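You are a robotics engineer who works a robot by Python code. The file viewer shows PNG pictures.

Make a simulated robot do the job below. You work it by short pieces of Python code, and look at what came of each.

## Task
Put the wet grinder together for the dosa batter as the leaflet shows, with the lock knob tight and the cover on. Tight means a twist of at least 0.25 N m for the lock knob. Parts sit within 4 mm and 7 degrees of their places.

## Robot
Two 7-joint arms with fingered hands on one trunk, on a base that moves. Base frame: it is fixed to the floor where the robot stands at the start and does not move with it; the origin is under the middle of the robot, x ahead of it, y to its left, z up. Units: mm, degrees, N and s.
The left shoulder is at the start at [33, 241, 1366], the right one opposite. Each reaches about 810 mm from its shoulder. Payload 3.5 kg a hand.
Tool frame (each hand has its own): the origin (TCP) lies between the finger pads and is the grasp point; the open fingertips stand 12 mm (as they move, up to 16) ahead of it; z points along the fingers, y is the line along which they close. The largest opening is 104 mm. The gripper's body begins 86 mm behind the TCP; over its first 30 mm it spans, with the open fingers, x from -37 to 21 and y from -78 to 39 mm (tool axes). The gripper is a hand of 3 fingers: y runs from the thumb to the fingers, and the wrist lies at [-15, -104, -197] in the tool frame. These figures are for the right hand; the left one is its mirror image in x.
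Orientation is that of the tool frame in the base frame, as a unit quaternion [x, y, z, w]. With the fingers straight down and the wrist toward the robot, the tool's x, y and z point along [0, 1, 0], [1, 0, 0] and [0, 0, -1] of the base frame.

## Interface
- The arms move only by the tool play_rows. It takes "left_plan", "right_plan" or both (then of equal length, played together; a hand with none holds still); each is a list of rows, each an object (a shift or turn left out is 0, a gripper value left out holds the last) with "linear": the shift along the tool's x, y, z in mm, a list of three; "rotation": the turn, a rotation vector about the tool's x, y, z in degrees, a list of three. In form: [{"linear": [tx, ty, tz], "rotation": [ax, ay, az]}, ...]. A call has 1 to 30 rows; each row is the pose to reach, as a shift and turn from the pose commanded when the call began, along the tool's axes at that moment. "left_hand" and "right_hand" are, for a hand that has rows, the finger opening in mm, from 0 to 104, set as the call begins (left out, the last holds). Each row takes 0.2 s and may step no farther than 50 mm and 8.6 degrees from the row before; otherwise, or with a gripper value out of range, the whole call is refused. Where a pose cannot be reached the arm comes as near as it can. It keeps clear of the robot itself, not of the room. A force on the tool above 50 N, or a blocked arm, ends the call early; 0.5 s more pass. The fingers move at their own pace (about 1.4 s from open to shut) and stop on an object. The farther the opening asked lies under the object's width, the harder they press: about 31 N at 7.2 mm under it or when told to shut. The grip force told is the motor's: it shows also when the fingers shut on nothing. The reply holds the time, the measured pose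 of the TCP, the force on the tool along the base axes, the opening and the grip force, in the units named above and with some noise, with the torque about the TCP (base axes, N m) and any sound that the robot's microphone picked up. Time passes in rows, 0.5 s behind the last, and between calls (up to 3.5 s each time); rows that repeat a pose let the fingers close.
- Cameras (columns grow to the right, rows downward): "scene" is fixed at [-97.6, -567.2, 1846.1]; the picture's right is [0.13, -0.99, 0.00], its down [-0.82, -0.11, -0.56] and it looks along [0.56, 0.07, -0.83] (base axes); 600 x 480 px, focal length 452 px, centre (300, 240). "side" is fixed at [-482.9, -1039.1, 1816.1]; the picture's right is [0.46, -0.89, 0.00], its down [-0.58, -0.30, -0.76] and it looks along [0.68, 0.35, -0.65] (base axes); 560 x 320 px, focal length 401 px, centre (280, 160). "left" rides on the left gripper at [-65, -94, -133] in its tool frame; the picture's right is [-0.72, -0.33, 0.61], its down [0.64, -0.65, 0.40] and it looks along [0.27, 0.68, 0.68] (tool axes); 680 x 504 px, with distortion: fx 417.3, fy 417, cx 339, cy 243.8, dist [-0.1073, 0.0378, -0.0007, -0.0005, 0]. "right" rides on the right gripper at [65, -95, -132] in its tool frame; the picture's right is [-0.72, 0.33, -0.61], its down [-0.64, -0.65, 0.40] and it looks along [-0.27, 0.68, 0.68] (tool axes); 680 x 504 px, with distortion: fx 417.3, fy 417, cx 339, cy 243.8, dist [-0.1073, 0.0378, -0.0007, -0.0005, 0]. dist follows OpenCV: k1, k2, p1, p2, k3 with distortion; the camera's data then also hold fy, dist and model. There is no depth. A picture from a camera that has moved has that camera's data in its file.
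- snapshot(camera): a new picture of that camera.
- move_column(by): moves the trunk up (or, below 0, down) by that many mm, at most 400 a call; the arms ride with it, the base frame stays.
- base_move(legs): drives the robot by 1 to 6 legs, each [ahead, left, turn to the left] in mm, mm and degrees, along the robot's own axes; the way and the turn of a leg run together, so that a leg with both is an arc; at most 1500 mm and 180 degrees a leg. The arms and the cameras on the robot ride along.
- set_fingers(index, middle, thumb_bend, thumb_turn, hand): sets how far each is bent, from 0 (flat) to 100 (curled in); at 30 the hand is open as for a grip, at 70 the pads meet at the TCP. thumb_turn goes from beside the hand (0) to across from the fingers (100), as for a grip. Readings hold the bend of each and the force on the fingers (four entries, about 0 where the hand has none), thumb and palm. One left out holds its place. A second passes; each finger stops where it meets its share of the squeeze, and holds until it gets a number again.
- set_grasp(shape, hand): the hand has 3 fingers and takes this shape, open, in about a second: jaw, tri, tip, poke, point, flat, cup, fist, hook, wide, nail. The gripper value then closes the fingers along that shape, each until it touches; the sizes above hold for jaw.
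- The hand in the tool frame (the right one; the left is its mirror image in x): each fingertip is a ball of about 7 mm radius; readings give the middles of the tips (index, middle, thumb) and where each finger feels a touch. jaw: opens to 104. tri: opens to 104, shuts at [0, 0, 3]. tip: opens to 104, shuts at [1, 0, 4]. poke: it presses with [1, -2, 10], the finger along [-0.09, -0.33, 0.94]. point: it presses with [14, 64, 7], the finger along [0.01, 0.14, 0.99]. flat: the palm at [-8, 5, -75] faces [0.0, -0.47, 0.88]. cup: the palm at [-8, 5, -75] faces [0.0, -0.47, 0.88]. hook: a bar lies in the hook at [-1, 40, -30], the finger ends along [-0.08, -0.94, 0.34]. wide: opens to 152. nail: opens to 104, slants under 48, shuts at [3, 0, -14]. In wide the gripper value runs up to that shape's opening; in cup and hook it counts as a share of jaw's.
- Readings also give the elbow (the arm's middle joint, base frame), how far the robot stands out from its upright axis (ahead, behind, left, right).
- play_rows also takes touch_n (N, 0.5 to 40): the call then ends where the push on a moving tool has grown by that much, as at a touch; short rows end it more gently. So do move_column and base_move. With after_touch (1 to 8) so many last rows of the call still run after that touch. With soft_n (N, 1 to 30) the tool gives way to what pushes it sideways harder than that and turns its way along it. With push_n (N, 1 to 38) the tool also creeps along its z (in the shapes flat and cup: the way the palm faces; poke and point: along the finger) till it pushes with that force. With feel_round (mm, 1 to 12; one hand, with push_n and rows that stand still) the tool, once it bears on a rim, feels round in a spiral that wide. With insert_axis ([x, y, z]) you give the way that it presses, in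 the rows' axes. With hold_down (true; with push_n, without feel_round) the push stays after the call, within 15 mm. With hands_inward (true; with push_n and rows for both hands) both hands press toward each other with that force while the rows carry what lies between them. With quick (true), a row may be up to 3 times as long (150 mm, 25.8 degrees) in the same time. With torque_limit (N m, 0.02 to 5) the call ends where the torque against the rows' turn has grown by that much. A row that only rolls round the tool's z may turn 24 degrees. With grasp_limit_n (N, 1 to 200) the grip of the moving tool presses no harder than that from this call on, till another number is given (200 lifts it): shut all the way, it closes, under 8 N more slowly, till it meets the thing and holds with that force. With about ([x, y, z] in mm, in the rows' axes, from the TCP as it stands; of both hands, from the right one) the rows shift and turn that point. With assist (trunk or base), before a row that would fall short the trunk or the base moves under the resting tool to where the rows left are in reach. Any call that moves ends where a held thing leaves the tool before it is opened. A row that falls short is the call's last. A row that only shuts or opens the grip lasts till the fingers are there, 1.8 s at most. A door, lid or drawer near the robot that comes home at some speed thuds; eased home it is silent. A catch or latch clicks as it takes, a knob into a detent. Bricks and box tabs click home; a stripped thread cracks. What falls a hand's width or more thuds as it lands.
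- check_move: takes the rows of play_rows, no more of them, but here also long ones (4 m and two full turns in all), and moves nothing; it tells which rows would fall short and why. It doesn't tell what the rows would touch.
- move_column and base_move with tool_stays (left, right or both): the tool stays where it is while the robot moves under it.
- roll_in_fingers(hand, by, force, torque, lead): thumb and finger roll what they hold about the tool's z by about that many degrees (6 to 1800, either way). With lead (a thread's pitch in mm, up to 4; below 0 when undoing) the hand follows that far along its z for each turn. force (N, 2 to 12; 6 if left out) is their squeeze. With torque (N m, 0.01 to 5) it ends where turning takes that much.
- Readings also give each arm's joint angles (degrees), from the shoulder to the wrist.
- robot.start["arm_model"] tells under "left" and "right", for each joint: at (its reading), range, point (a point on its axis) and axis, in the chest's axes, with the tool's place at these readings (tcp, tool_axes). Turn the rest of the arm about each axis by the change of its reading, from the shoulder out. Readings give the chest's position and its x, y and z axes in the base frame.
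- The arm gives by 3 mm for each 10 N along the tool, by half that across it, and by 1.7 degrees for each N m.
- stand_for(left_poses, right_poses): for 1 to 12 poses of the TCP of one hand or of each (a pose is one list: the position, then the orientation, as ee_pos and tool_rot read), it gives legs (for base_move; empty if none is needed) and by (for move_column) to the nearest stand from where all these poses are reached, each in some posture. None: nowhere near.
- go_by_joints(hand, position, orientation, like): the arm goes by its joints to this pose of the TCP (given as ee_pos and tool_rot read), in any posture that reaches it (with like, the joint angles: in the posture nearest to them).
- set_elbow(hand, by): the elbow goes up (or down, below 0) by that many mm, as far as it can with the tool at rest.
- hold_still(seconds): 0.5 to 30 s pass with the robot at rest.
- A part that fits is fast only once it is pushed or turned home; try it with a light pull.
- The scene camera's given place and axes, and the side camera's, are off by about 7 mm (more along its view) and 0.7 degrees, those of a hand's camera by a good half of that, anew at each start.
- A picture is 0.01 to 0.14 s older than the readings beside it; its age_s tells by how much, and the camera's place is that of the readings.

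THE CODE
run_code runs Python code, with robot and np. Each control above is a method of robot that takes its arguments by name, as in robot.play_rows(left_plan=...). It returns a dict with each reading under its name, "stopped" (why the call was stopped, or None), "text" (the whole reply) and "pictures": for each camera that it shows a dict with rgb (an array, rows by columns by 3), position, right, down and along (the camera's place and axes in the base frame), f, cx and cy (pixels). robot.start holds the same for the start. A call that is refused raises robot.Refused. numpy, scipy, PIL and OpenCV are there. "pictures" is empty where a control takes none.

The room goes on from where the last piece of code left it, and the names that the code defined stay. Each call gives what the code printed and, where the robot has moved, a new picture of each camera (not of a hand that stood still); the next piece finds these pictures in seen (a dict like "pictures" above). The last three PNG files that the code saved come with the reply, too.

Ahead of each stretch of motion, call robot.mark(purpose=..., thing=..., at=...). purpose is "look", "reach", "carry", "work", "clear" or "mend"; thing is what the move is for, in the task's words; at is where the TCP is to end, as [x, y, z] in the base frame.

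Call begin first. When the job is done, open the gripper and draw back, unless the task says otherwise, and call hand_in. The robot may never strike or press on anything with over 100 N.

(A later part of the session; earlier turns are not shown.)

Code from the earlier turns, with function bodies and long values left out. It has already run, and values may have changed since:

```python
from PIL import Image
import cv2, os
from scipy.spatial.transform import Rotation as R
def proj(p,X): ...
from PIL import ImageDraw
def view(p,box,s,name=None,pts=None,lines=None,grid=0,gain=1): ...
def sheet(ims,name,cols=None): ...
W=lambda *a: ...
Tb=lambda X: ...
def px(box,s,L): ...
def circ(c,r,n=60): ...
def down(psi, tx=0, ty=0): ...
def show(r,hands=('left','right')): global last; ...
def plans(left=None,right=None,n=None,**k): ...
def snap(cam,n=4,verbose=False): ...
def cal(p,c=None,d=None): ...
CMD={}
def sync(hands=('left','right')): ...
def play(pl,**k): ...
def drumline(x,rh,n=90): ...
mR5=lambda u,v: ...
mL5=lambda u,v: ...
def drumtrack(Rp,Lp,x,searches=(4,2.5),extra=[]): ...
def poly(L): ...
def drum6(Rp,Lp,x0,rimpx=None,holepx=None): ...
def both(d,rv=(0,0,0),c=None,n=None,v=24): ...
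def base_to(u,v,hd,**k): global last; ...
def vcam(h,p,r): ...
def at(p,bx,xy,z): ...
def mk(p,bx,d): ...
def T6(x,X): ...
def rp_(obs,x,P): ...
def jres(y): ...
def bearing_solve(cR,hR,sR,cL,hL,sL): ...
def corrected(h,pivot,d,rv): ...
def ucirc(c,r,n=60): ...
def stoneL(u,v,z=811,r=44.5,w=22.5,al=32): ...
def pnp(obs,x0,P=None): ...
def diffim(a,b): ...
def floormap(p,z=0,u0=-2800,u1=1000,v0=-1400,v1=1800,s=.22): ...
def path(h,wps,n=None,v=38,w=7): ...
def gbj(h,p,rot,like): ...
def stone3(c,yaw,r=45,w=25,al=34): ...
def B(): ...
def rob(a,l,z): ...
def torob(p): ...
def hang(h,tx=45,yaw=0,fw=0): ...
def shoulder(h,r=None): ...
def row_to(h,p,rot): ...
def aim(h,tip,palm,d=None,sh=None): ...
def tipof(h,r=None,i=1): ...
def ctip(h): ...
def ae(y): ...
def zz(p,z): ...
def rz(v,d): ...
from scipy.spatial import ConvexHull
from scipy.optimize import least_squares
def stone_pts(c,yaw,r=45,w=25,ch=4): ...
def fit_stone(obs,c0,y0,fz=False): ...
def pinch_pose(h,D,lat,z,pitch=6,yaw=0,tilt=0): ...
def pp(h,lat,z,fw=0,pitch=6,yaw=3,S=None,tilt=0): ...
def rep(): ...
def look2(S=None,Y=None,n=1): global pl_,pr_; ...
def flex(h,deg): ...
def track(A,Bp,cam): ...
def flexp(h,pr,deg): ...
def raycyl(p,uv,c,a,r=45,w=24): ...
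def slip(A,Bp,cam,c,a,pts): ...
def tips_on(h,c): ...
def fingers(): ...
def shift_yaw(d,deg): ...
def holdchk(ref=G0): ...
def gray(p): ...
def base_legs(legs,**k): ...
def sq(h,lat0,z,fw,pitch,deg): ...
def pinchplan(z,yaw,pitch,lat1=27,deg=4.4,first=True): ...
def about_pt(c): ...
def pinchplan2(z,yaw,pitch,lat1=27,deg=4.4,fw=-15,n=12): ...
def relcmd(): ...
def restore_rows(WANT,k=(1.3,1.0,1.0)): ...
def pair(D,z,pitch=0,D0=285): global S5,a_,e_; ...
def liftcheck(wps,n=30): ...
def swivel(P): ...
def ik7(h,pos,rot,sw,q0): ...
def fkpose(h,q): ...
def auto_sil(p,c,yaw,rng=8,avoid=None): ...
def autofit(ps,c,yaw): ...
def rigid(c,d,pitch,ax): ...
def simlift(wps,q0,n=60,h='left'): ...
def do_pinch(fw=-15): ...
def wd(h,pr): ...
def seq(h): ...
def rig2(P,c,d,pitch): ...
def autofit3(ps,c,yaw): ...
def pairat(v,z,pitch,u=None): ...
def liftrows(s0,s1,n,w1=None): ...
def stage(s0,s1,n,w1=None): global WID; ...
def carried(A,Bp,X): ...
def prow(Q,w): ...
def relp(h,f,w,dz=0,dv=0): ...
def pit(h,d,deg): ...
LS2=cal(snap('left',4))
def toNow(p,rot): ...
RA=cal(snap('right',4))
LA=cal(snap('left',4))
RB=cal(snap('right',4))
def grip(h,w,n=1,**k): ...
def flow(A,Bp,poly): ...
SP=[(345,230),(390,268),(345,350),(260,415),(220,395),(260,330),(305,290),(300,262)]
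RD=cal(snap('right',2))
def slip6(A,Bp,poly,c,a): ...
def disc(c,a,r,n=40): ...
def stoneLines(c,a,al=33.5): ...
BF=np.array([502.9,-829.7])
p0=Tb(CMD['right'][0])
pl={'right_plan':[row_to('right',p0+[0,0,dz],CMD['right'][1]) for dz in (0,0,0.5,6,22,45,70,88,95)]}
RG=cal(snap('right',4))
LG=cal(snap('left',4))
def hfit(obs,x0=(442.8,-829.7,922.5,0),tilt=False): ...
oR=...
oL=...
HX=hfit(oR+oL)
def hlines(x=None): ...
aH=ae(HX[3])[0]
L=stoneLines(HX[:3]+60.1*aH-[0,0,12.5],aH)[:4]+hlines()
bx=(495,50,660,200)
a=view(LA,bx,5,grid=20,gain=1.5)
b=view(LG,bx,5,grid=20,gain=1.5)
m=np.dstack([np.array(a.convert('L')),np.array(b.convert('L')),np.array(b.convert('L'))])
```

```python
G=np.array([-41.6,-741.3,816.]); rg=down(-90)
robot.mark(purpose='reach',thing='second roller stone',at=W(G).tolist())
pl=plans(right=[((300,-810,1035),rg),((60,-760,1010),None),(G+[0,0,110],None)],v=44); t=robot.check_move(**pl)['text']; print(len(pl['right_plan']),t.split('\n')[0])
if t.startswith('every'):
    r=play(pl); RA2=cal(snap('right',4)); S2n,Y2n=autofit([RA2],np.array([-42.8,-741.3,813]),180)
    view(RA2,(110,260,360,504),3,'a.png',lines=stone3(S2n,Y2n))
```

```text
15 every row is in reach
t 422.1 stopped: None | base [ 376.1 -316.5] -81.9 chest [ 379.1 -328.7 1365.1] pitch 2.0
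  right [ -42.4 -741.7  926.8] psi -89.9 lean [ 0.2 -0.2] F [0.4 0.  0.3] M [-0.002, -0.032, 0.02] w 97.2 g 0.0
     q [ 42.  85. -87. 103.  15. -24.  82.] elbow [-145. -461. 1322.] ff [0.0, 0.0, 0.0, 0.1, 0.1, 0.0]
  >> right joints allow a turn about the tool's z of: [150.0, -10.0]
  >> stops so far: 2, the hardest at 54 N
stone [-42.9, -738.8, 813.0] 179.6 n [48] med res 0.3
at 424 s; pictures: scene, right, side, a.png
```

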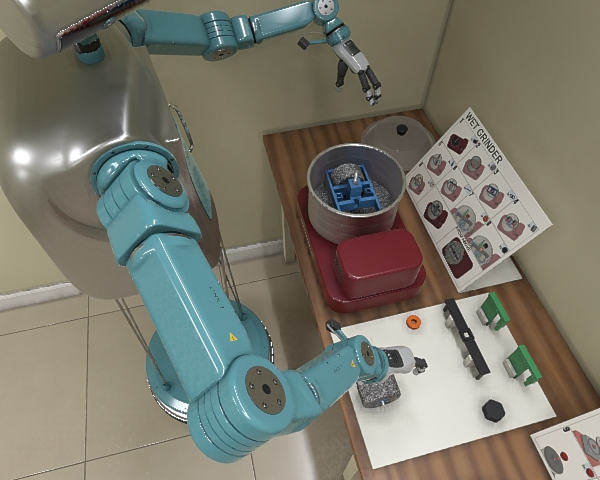

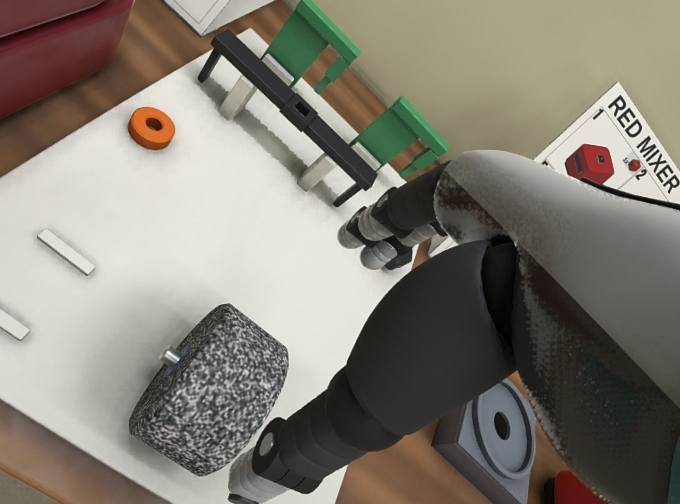

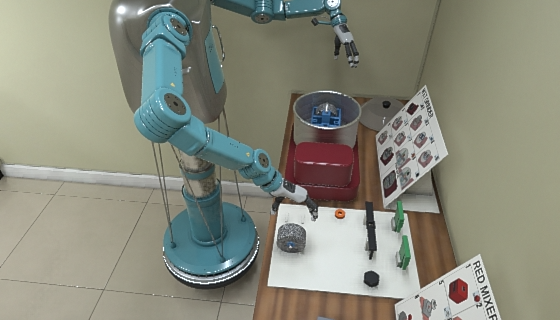

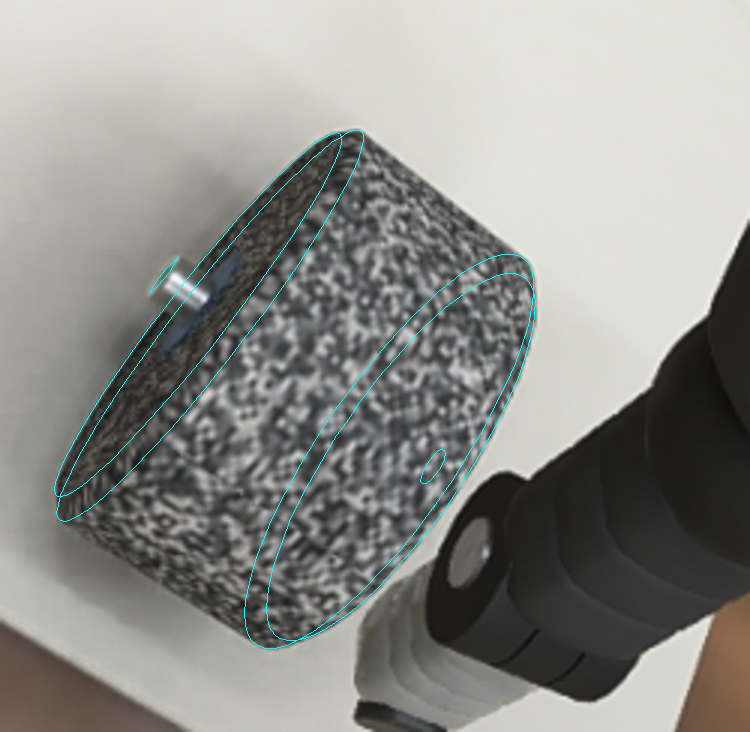

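```python
G=np.array([-42.6,-739.6,816.]); rg=down(-90.3)
robot.mark(purpose='reach',thing='second roller stone',at=W(G).tolist())
r=robot.set_elbow(hand='right',by=-210); show(r,['right']); sync(['right'])
pl=plans(right=[(G+[0,0,60],rg),(G,rg)],v=28); t=robot.check_move(**pl)['text']; print(len(pl['right_plan']),t.split('\n')[0])
if t.startswith('every'):
    r=play(pl)
    if np.linalg.norm(r['right_wrist_force'])<3:
        r=grip('right',0,4); RC2=cal(snap('right',4)); view(RC2,(140,160,460,504),2.4,'a.png',lines=stone3(np.array([-42.9,-739.6,813]),179.6))
```

```text
t 428.1 stopped: None | base [ 376.1 -316.5] -81.9 chest [ 379.4 -328.8 1365.4] pitch 2.0
  right [ -42.1 -742.6  927.7] psi -89.8 lean [0.2 0.1] F [ 0.3 -0.4  0.5] M [0.0, 0.0, 0.01] w 97.2 g 0.0
     q [-20.  44.  13. 103.  40. -50.  10.] elbow [ -78. -361. 1158.] ff [0.1, 0.0, 0.1, 0.0, 0.0, 0.0]
  >> right hand out of reach, approached as far as the arm can: row 1
  >> stops so far: 2, the hardest at 54 N
cmd right [ -41.7 -741.2  926. ] -89.99 [0.0, 0.0]
6 every row is in reach
t 432.3 stopped: None | base [ 376.1 -316.5] -81.9 chest [ 379.1 -328.7 1365.4] pitch 2.0
  right [ -43.5 -739.   815.7] psi -90.5 lean [0.1 0.1] F [-0.4 -0.6  0.7] M [-0.005, -0.041, 0.03] w 97.2 g 0.1
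     q [-12.  37.   2.  81.  38. -34.   2.] elbow [ -42. -382. 1124.] ff [0.1, 0.1, 0.1, 0.0, 0.0, 0.1]
  >> right joints allow a turn about the tool's z of: [150.0, -80.0]
  >> stops so far: 2, the hardest at 54 N
t 434.2 stopped: None | base [ 376.1 -316.5] -81.9 chest [ 379.2 -328.6 1365.4] pitch 2.0
  right [ -43.4 -738.6  816.2] psi -90.5 lean [0.  0.1] F [ 0.4  1.1 -0.6] M [0.058, 0.009, 0.01] w 85.7 g 30.8
     q [-12.  37.   2.  81.  38. -34.   2.] elbow [ -43. -375. 1128.] ff [18.7, 10.4, 0.1, 0.1, 30.4, 0.0]
  >> right joints allow a turn about the tool's z of: [150.0, -80.0]
  >> stops so far: 2, the hardest at 54 N
  tips [[5.5, 48.1, 4.6], [-10.9, 47.5, 4.1], [0.0, -50.0, 3.9]] [39.0, 38.0, 36.0, 98.0] ['right_touch: [[5.9, 43.5, 4.0], [-10.1, 43.5, 4.4], [-0.3, -45.6, 0.7]]']
at 434 s; pictures: scene, right, side, a.png
```

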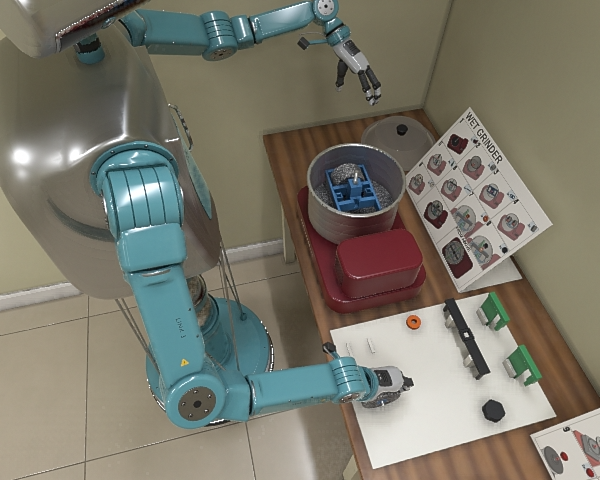

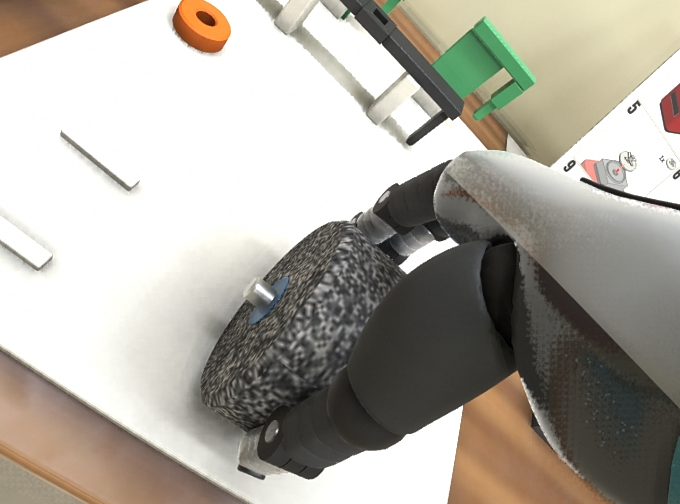

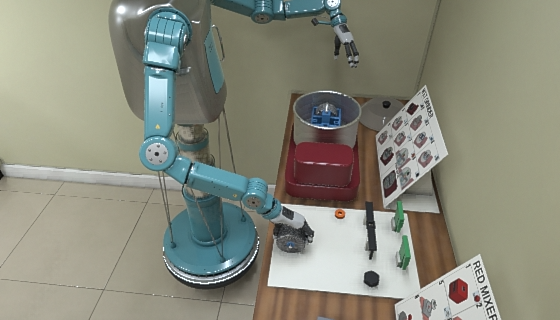

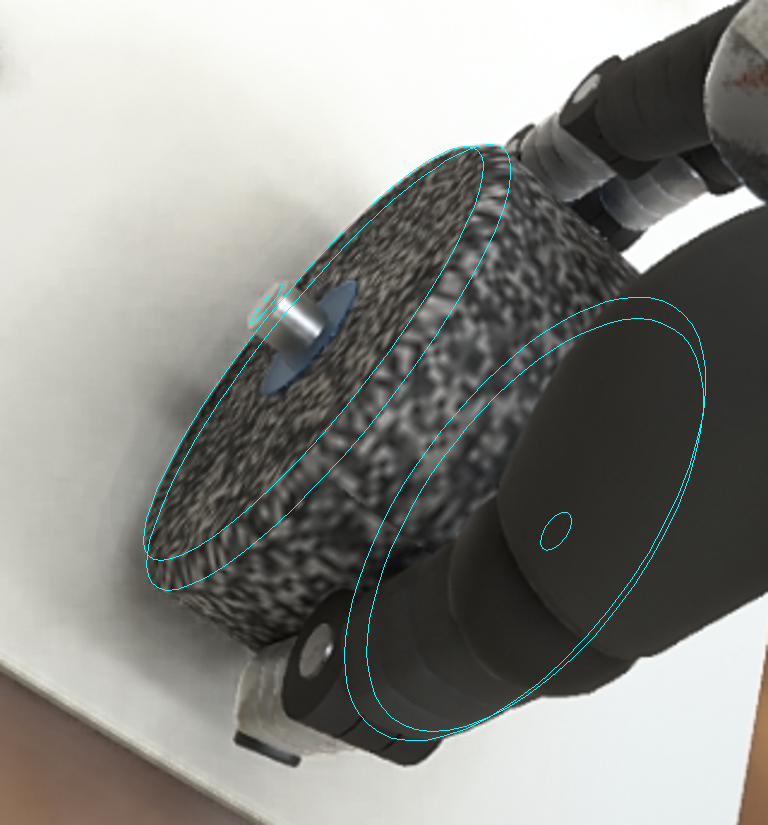

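```python
HC=np.array([443.1,-829.6]); HY=-2.45; aH=ae(HY)[0]; BN=HC-60.1*aH[:2]; rb=down(-92.35)
robot.mark(purpose='carry',thing='second roller stone',at=W(*BN,935).tolist())
pl=plans(right=[(G+[0,-2,28],None),((0,-775,925),None),((115,-812,1012),rb),((255,-826,1052),None),((BN[0],BN[1]-1,1052),None)],v=29); t=robot.check_move(**pl)['text']; print(len(pl['right_plan']),t.split('\n')[0])
if t.startswith('every'):
    r=play(pl); RE2=cal(snap('right',4)); LE2=cal(snap('left',4)); print(flow(RC2,RE2,SP))
    c_,ax_=slip6(RC2,RE2,SP,np.array([-42.9,-739.3,813]),ae(-.4)[0])
    HX=np.array([*HC,922.5,HY]); L=stoneLines(c_,ax_)+hlines()
    sheet([view(RE2,(80,200,420,504),2.3,lines=L,grid=20,gain=1.2),view(LE2,(420,0,680,260),2.7,lines=L,grid=20,gain=1.4)],'a.png')
```

```text
21 every row is in reach
t 438.8 stopped: None | base [ 376.1 -316.6] -81.9 chest [ 379.8 -329.4 1365.4] pitch 2.0
  right [ 382.6 -829.3 1052.8] psi -92.5 lean [ 0.1 -0. ] F [ 0.4  0.4 -8.7] M [0.002, -0.022, -0.04] w 85.7 g 31.3
     q [ 41.   8. -46.  98.   3. -98.  55.] elbow [ 148. -589. 1142.] ff [20.2, 11.3, 0.0, 0.0, 31.1, 0.0]
  >> right joints allow a turn about the tool's z of: [40.0, -140.0]
  >> stops so far: 2, the hardest at 54 N
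([-2.869999885559082, -0.10000000149011612], np.float32(3.09))
214 0.03 centre [ 384.2 -827.3 1046.1] axis yaw,rise [-2.36, -0.02]
at 439 s; pictures: scene, right, side, a.png
```

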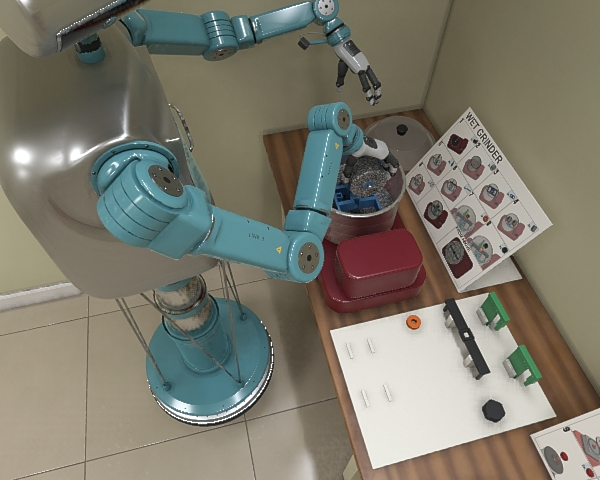

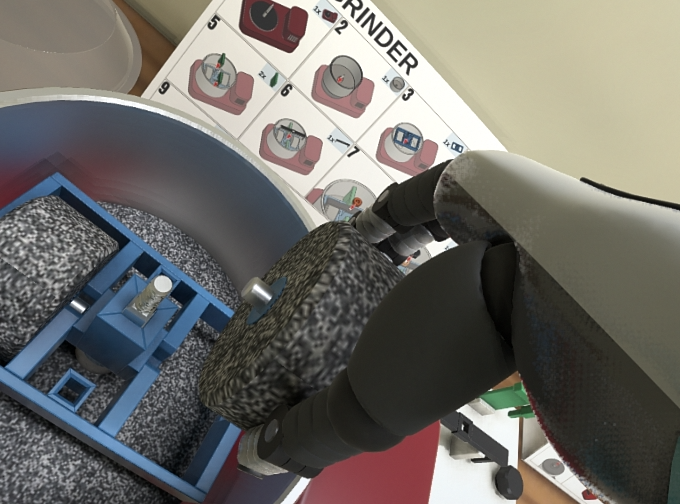

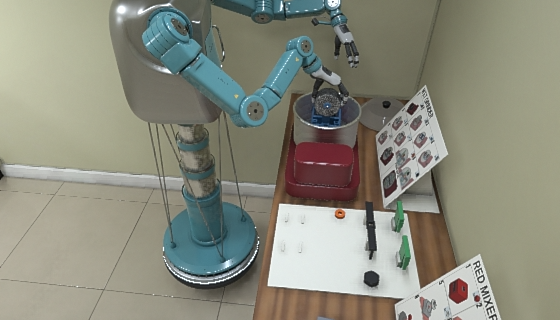

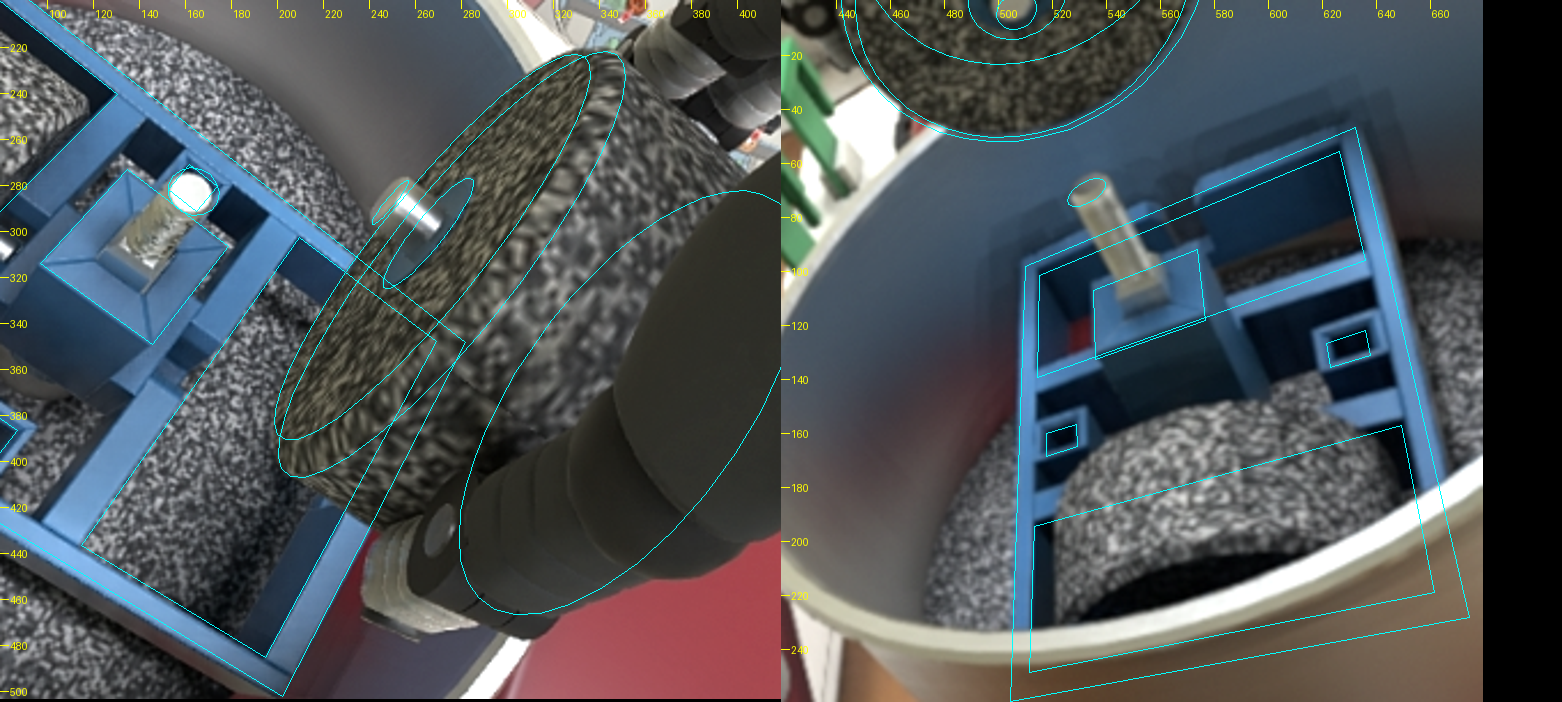

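```python
p0=Tb(CMD['right'][0]); p1=np.array([p0[0]-1.0,p0[1],979])
r=play(plans(right=[(p1+[0,0,40],None),(p1,None)],v=22))
RF=cal(snap('right',4)); LF=cal(snap('left',4))
c_,ax_=slip6(RC2,RF,SP,np.array([-42.9,-739.3,813]),ae(-.4)[0])
L=stoneLines(np.array([*BN,974]),aH)+hlines()
sheet([view(RF,(100,180,400,504),2.4,lines=L,grid=20,gain=1.3),view(LF,(460,0,680,200),3.8,lines=L,grid=20,gain=1.6)],'a.png')
```

```text
t 440.3 stopped: None | base [ 376.1 -316.6] -81.9 chest [ 379.7 -329.3 1365.6] pitch 2.0
  right [ 382.1 -827.6  978.6] psi -92.4 lean [ 0. -0.] F [ 0.1 -0.2 -8.5] M [-0.006, 0.013, 0.01] w 85.7 g 31.3
     q [ 36.   9. -49.  90.  -0. -86.  58.] elbow [ 145. -567. 1128.] ff [20.0, 11.2, 0.1, 0.1, 31.1, 0.0]
  >> right joints allow a turn about the tool's z of: [80.0, -130.0]
  >> stops so far: 2, the hardest at 54 N
214 0.03 centre [ 383.2 -825.8  974. ] axis yaw,rise [-2.21, -0.15]
at 440 s; pictures: scene, right, side, a.png
```

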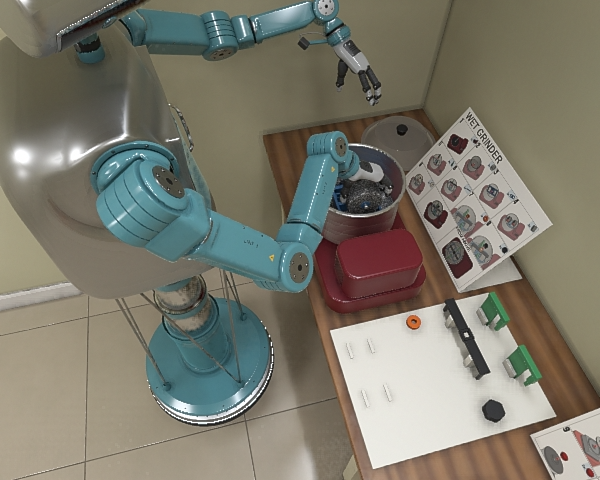

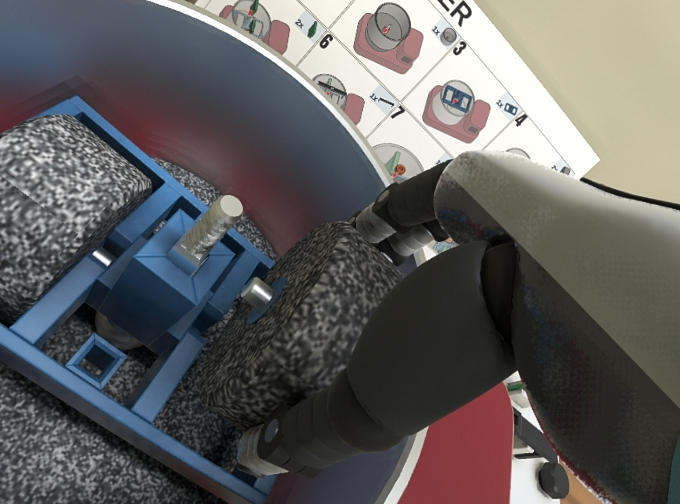

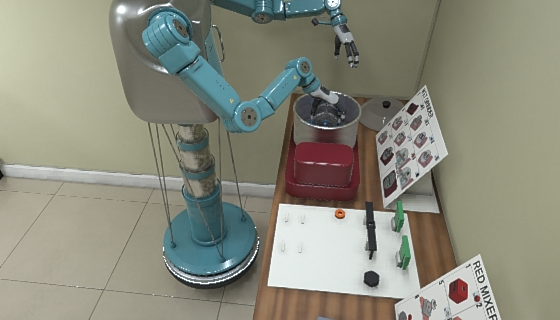

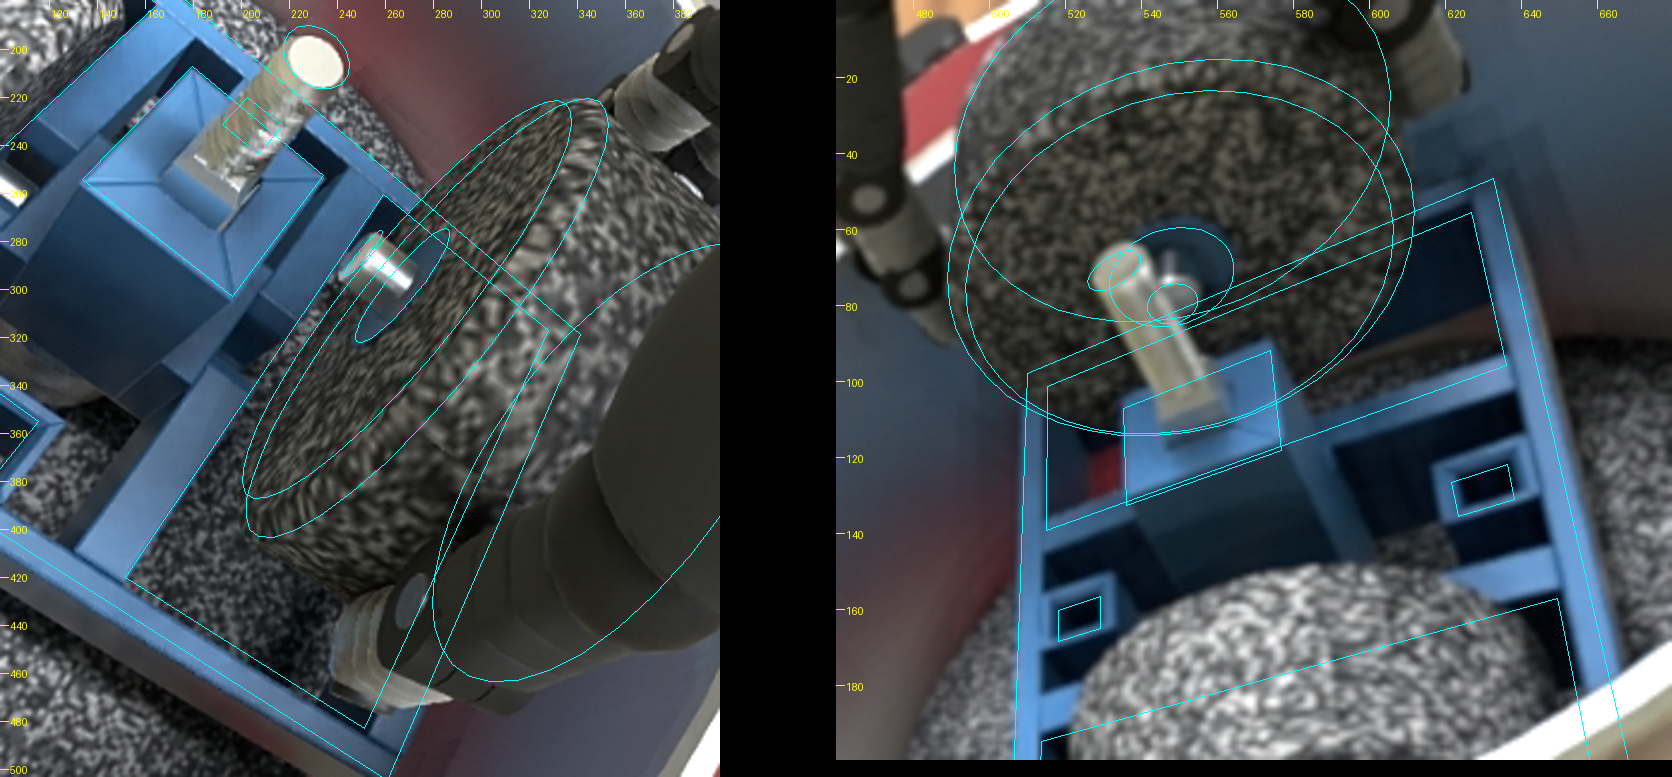

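```python
p0=Tb(CMD['right'][0]); p0[1]-=.4
pl={'right_plan':[row_to('right',np.array([p0[0],p0[1],z]),CMD['right'][1]) for z in (974,969,964,959,954,949,944,940.5,937.5,935.5,934,932.7)]}
r=play(pl,touch_n=5)
RG=cal(snap('right',4)); LG=cal(snap('left',4)); print(flow(RC2,RG,SP),r['right_fingertips'],[l for l in r['text'].split('\n') if 'touch' in l])
sheet([view(RG,(160,160,400,400),3,grid=20,gain=1.6),view(LG,(460,0,680,200),3.5,grid=20,gain=1.6)],'a.png')
```

```text
t 443.2 stopped: None | base [ 376.1 -316.6] -81.9 chest [ 379.9 -329.2 1365.6] pitch 2.0
  right [ 382.1 -828.6  934.7] psi -92.4 lean [ 0.1 -0.2] F [ 1.1 -1.  -5.1] M [-0.087, 0.024, 0.02] w 85.7 g 31.3
     q [ 34.   8. -51.  83.  -3. -78.  60.] elbow [ 143. -559. 1118.] ff [19.9, 13.7, 0.0, 0.0, 31.8, 0.0]
  >> right joints allow a turn about the tool's z of: [70.0, -120.0]
  >> stops so far: 2, the hardest at 54 N
([-2.950000047683716, 0.3799999952316284], np.float32(13.97)) [[5.6, 47.3, 4.3], [-10.4, 47.6, 4.5], [0.0, -50.0, 3.9]] ['right_touch: [[5.7, 44.2, 4.4], [-10.0, 45.2, 5.7], [-0.7, -46.2, 2.0]]']
at 443 s; pictures: scene, right, side, a.png
```

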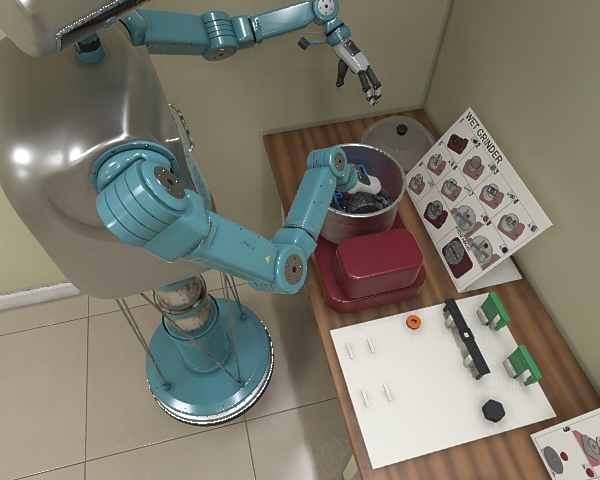

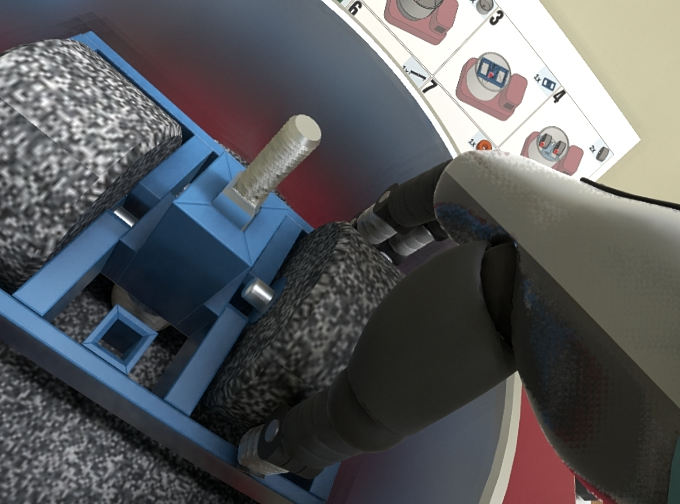

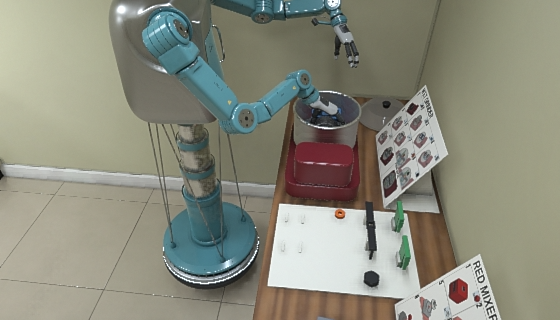

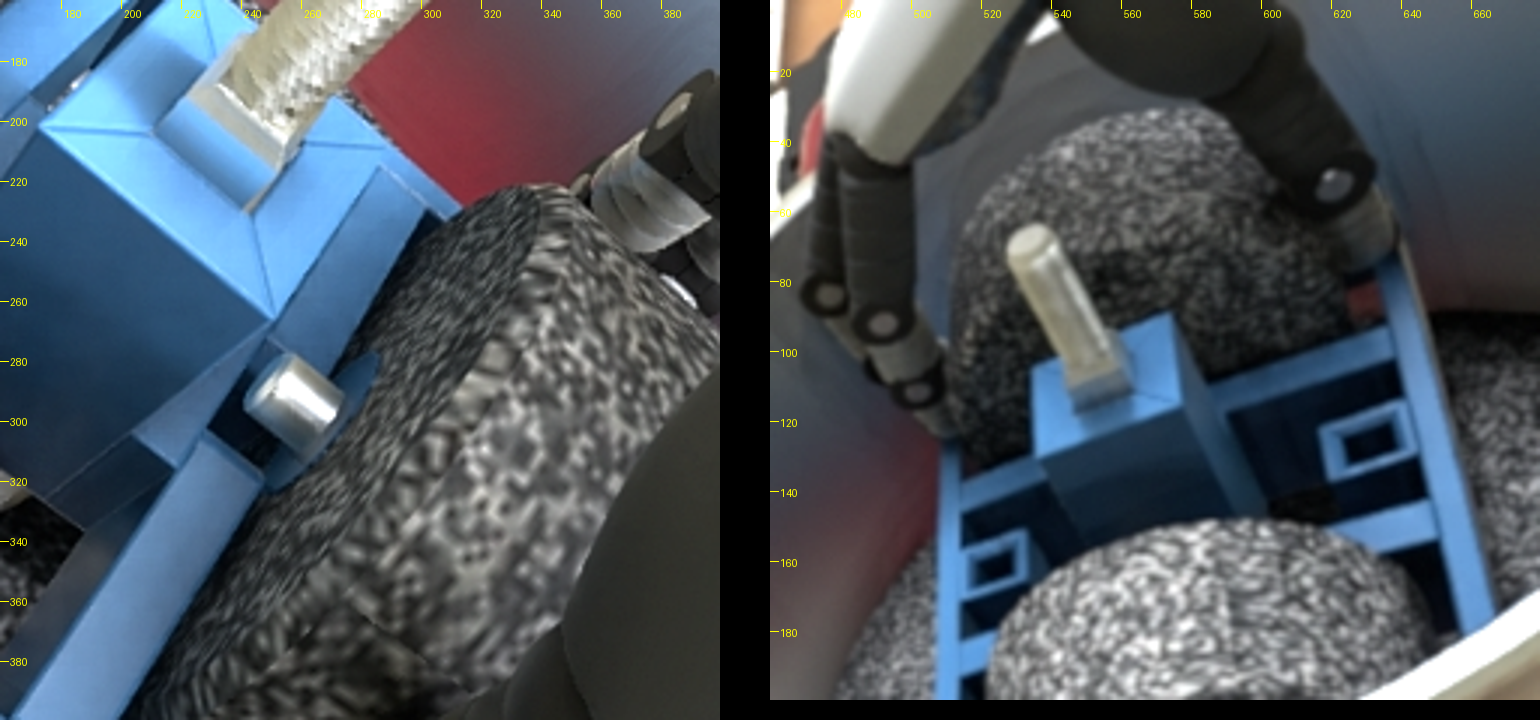

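```python
RSOCK=RG
robot.mark(purpose='clear',thing='second roller stone',at=W(382,-828,1030).tolist())
p0=Tb(CMD['right'][0])
pl={'right_plan':[row_to('right',p0+[0,0,dz],CMD['right'][1]) for dz in (0,0,0.5,6,22,45,70,88,95)]}
r=play(pl,right_hand=104)
RG=cal(snap('right',4)); LG=cal(snap('left',4))
L=stoneLines(np.array([*BN,909]),aH)[:4]+hlines()
sheet([view(RG,(0,150,340,504),2.3,lines=L,grid=20,gain=1.3),view(LG,(460,20,680,240),3.5,lines=L,grid=20,gain=1.6)],'a.png')
```

```text
t 450.2 stopped: None | base [ 376.1 -316.6] -81.9 chest [ 378.9 -327.6 1365.7] pitch 2.0
  right [ 381.4 -827.3 1027.8] psi -92.3 lean [ 0.1 -0.1] F [ 0.1 -1.   0.9] M [0.009, -0.004, 0.0] w 97.5 g 0.0
     q [ 39.   9. -47.  96.   2. -94.  56.] elbow [ 147. -582. 1137.] ff [0.1, 0.1, 0.1, 0.0, 0.1, 0.0]
  >> right joints allow a turn about the tool's z of: [60.0, -140.0]
  >> stops so far: 2, the hardest at 54 N
at 455 s; pictures: scene, right, side, a.png
```

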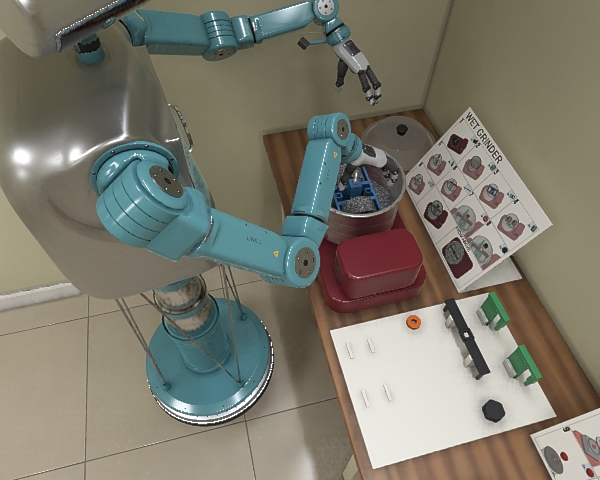

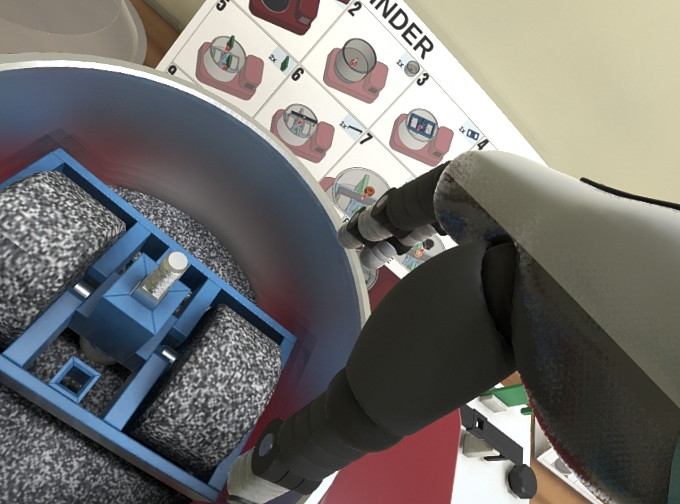

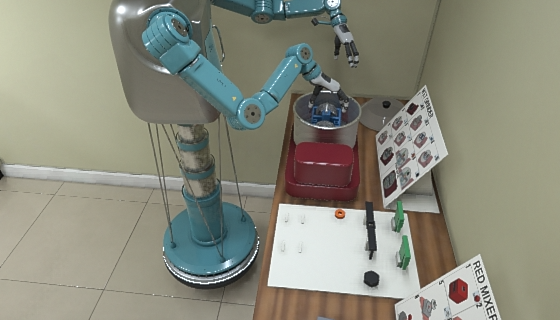

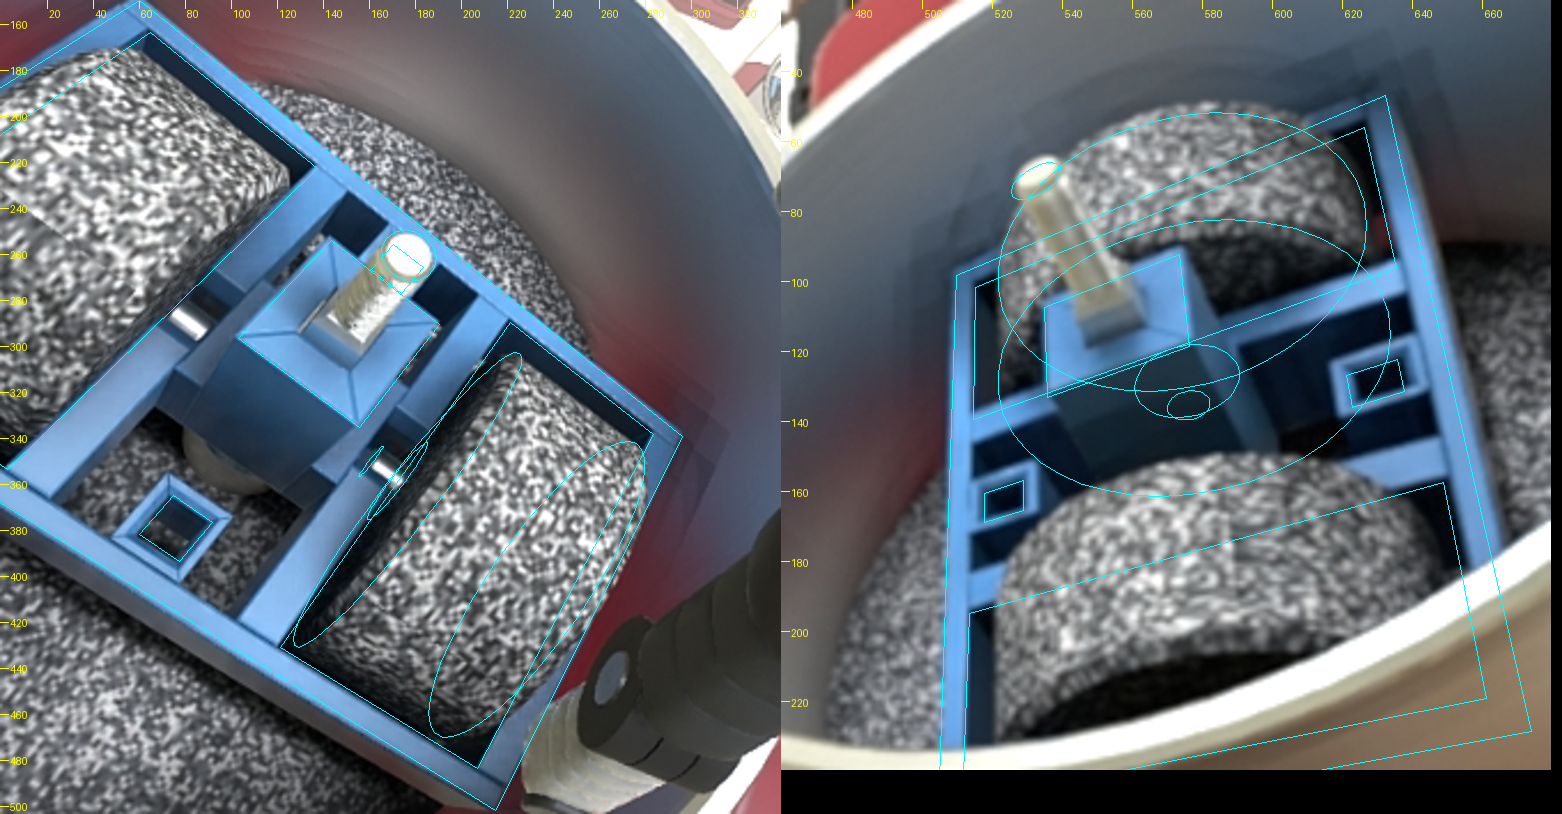

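```python
RSTN=RG; LSTN=LG
BXW={'RA2':(RA2,(250,0,470,190),4),'RB':(RB,(390,0,610,190),4),'RD':(RD,(380,10,600,200),4),'RC2':(RC2,(400,0,620,190),4)}
sheet([view(p,b,s,grid=20,gain=1.15) for p,b,s in BXW.values()],'a.png',2)
```

```text
at 455 s; pictures: a.png
```

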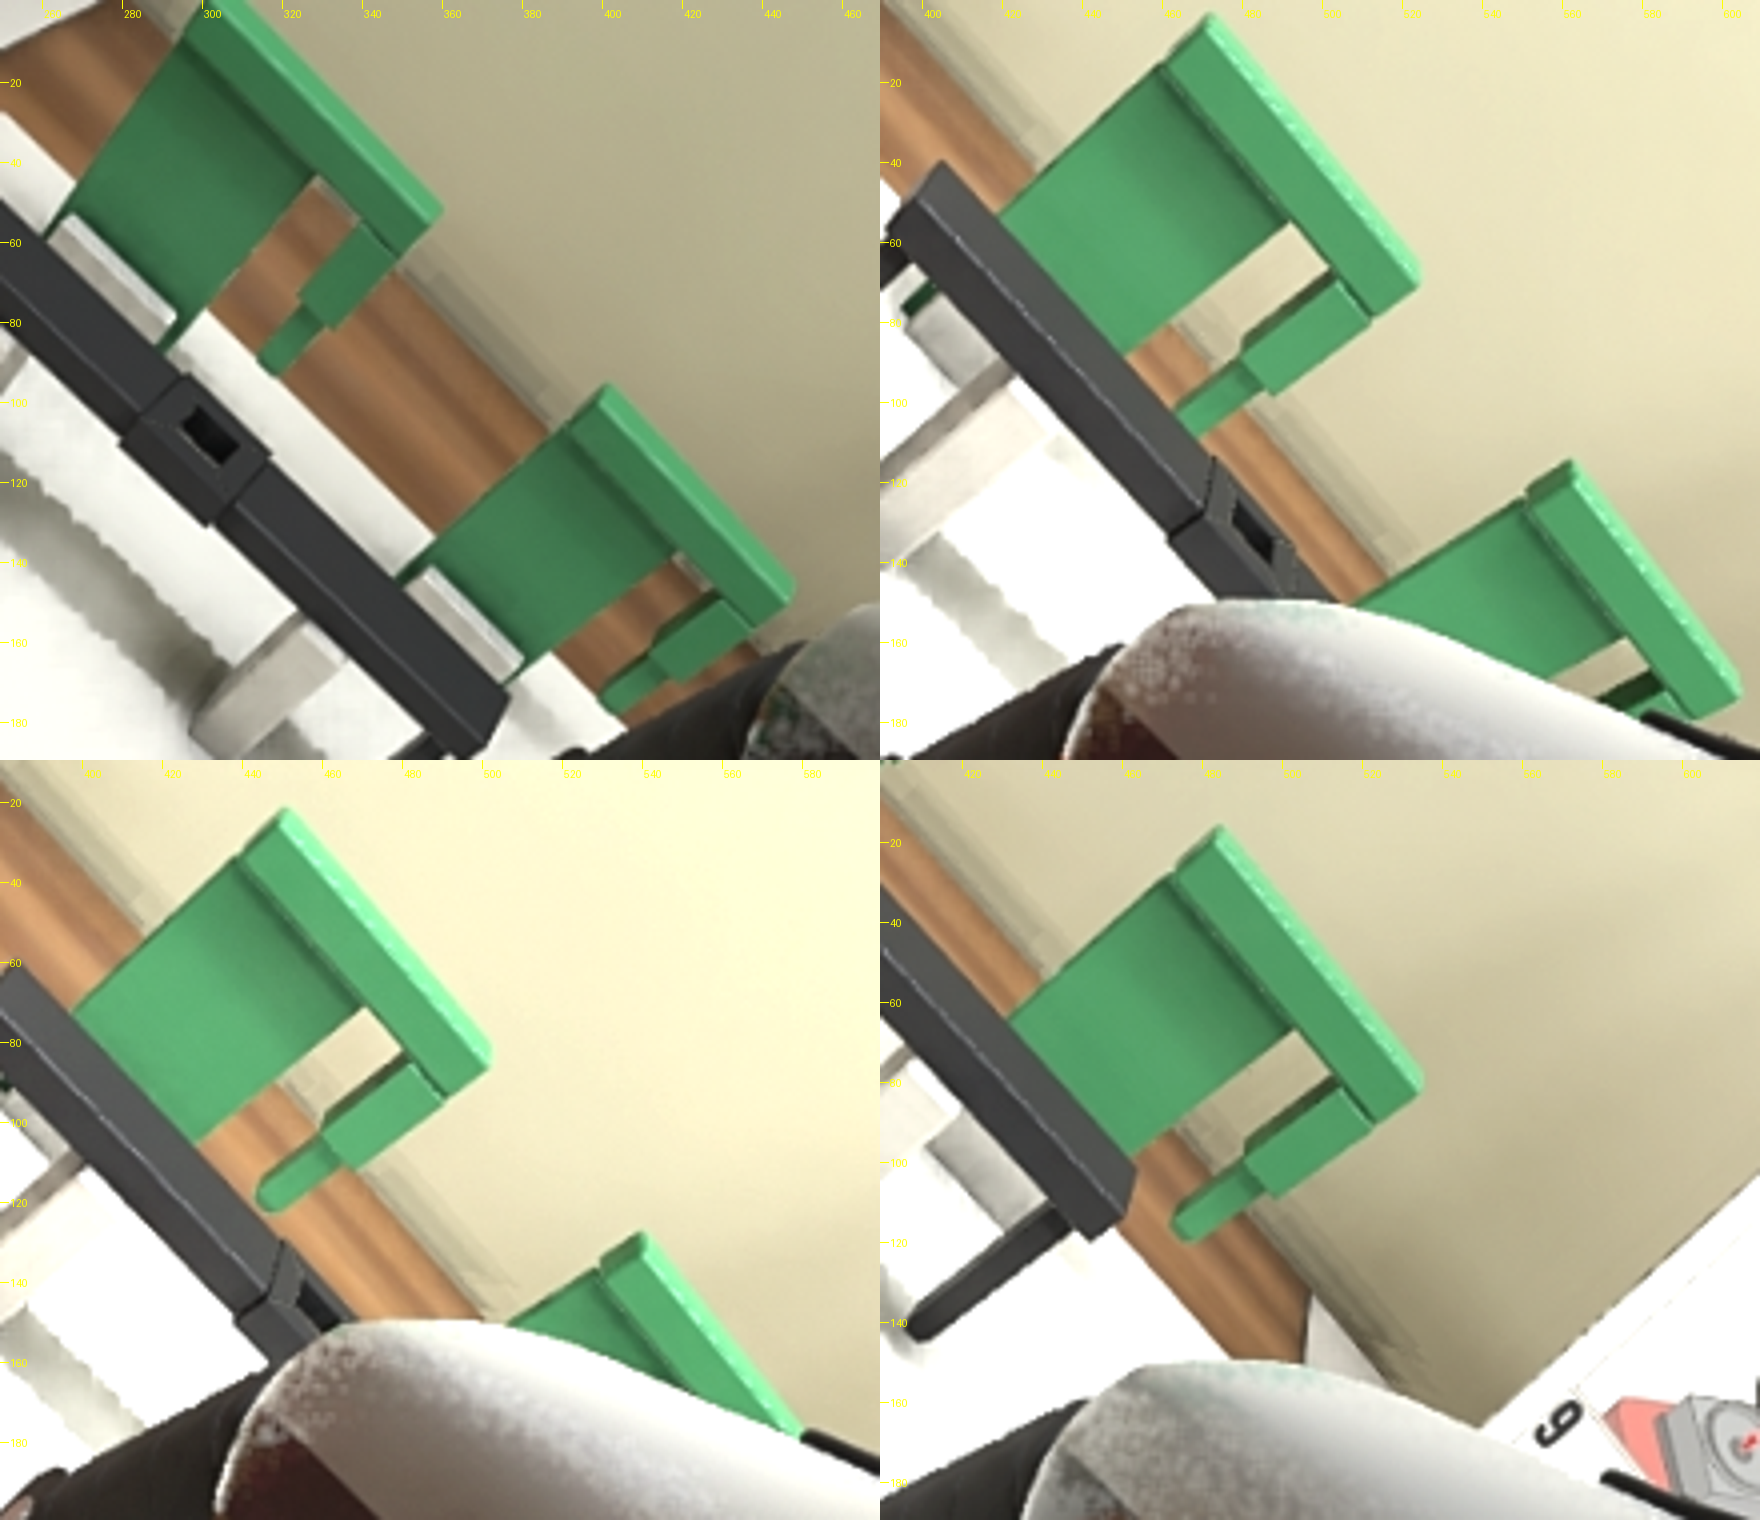

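```python
def greenpts(p,box=None,thr=.5,dark=95):
    I=p['rgb'].astype(np.float32); g=(I[...,1]-np.maximum(I[...,0],I[...,2]))/(I[...,1]+10)
    G=cv2.resize(cv2.GaussianBlur(I[...,1]-(I[...,0]+I[...,2])/2*0-np.maximum(I[...,0],I[...,2]),(0,0),.5),None,fx=4,fy=4,interpolation=cv2.INTER_CUBIC)
    m=(cv2.resize(g,None,fx=4,fy=4,interpolation=cv2.INTER_CUBIC)>.11).astype(np.uint8)
    cs,_=cv2.findContours(m,cv2.RETR_LIST,cv2.CHAIN_APPROX_NONE); out=[]
    for c in cs:
        c=c[:,0].astype(float)
        if len(c)<120: continue
        t=np.roll(c,-6,0)-np.roll(c,6,0); t/=np.linalg.norm(t,axis=1)[:,None]+1e-9; n=np.c_[-t[:,1],t[:,0]]
        for x,nn in zip(((c+.5)/4-.5)[::8],n[::8]):
            if not(4<x[0]<I.shape[1]-5 and 4<x[1]<I.shape[0]-5): continue
            ks=np.arange(-3,3.01,.25); Q=(x+ks[:,None]*nn).astype(np.float32); V=cv2.remap(I,Q[None,:,0],Q[None,:,1],cv2.INTER_LINEAR)[0]
            gg=(V[:,1]-np.maximum(V[:,0],V[:,2]))/(V[:,1]+10)
            if gg[0]<gg[-1]: V=V[::-1]; nn=-nn; gg=gg[::-1]
            if gg[1]<.15 or gg[-1]>.05 or V[-2].mean()<dark: continue
            a,b=V[2],V[-3]; f=((V-a)@(b-a))/((b-a)@(b-a)); k=np.argmax(f>.5)
            if k<1: continue
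            out.append(x+nn*(ks[k-1]+.25*(.5-f[k-1])/(f[k]-f[k-1])))
    return np.array(out).reshape(-1,2)
WPn=dict(L=68,b=6,hb=12,hp=36,g=4.3,hg=58,x1=20,x2=68,t=1.5,hl=80,bp=6,tc=2)
def wboxes(P):
    bx=lambda x0,x1,y,z0,z1: np.array([[x,yy,z] for x in(x0,x1) for yy in(-y,y) for z in(z0,z1)],float)
    ch=.8
    bar=np.r_[bx(-P['bp'],P['L'],P['b']-ch,-P['hb']+ch,-ch),bx(-P['bp']+ch,P['L']-ch,P['b'],-P['hb']+ch,-ch),bx(-P['bp']+ch,P['L']-ch,P['b']-ch,-P['hb'],0)]
    peg=np.r_[bx(-P['g'],P['g'],P['g'],-P['hg']+P['tc'],-P['hp']+1),bx(-P['g']+1.5,P['g']-1.5,P['g']-1.5,-P['hg'],-P['hp'])]
    return [bar,bx(-P['bp'],P['bp'],P['bp'],-P['hp'],-P['hb']+2),peg,bx(P['x1'],P['x2'],P['t'],-P['hl'],-P['hb']+2)]
def wT(x,X): return W(np.array(x[:3])+(R.from_euler('z',x[3],degrees=True)*R.from_rotvec([x[4],x[5],0],degrees=True)).apply(X))
def hulls(p,x,P): 
    out=[]
    for Bx in wboxes(P): uv=proj(p,wT(x,Bx)); out.append((uv,ConvexHull(uv)))
    return out
def sdist(H,pts): return np.min([(pts@h.equations[:,:2].T+h.equations[:,2]).max(1) for uv,h in H],0)
def wdraw(p,xs,P,box,s,pts=None,gain=1.1):
    im=view(p,box,s,gain=gain); d=ImageDraw.Draw(im); T=lambda uv:[((a-box[0]+.5)*s,(b-box[1]+.5)*s) for a,b in uv]
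    for x in xs:
        for uv,h in hulls(p,x,P): v=list(h.vertices); d.line(T(uv[v+v[:1]]),fill=(255,0,255))
    if pts is not None:
        for a,b in T(pts): d.point((a,b),fill=(255,255,0)); d.point((a+1,b),fill=(255,255,0))
    return im
SC=cal(snap('scene',6)); SD=cal(snap('side',6))
WPICS=dict(RA2=RA2,RB=RB,RD=RD,RC2=RC2,RA=RA,LS2=LS2,LA=LA,SC=SC,SD=SD)
GP={k:greenpts(p) for k,p in WPICS.items()}; print({k:len(v) for k,v in GP.items()})
XW=[np.array([47,-1085,850,0,0,0.]),np.array([-101,-1085,850,0,0,0.])]
def autobox(p,xs,m=25):
    uv=np.concatenate([proj(p,wT(x,np.concatenate(wboxes(WPn)))) for x in xs]); c=(uv.min(0)+uv.max(0))/2; h=(uv.max(0)-uv.min(0)).max()/2+m
    return tuple(int(a) for a in (c[0]-h,c[1]-h,c[0]+h,c[1]+h))
def wsheet(keys,name):
    ims=[]
    for k in keys:
        bx=autobox(WPICS[k],XW,10); ims.append(wdraw(WPICS[k],XW,WPn,bx,560/(bx[2]-bx[0]),GP[k]))
    sheet(ims,name,3)
wsheet(list(WPICS),'a.png')
```

```text
{'RA2': 157, 'RB': 259, 'RD': 225, 'RC2': 148, 'RA': 145, 'LS2': 94, 'LA': 71, 'SC': 69, 'SD': 70}
at 462 s; pictures: a.png
```

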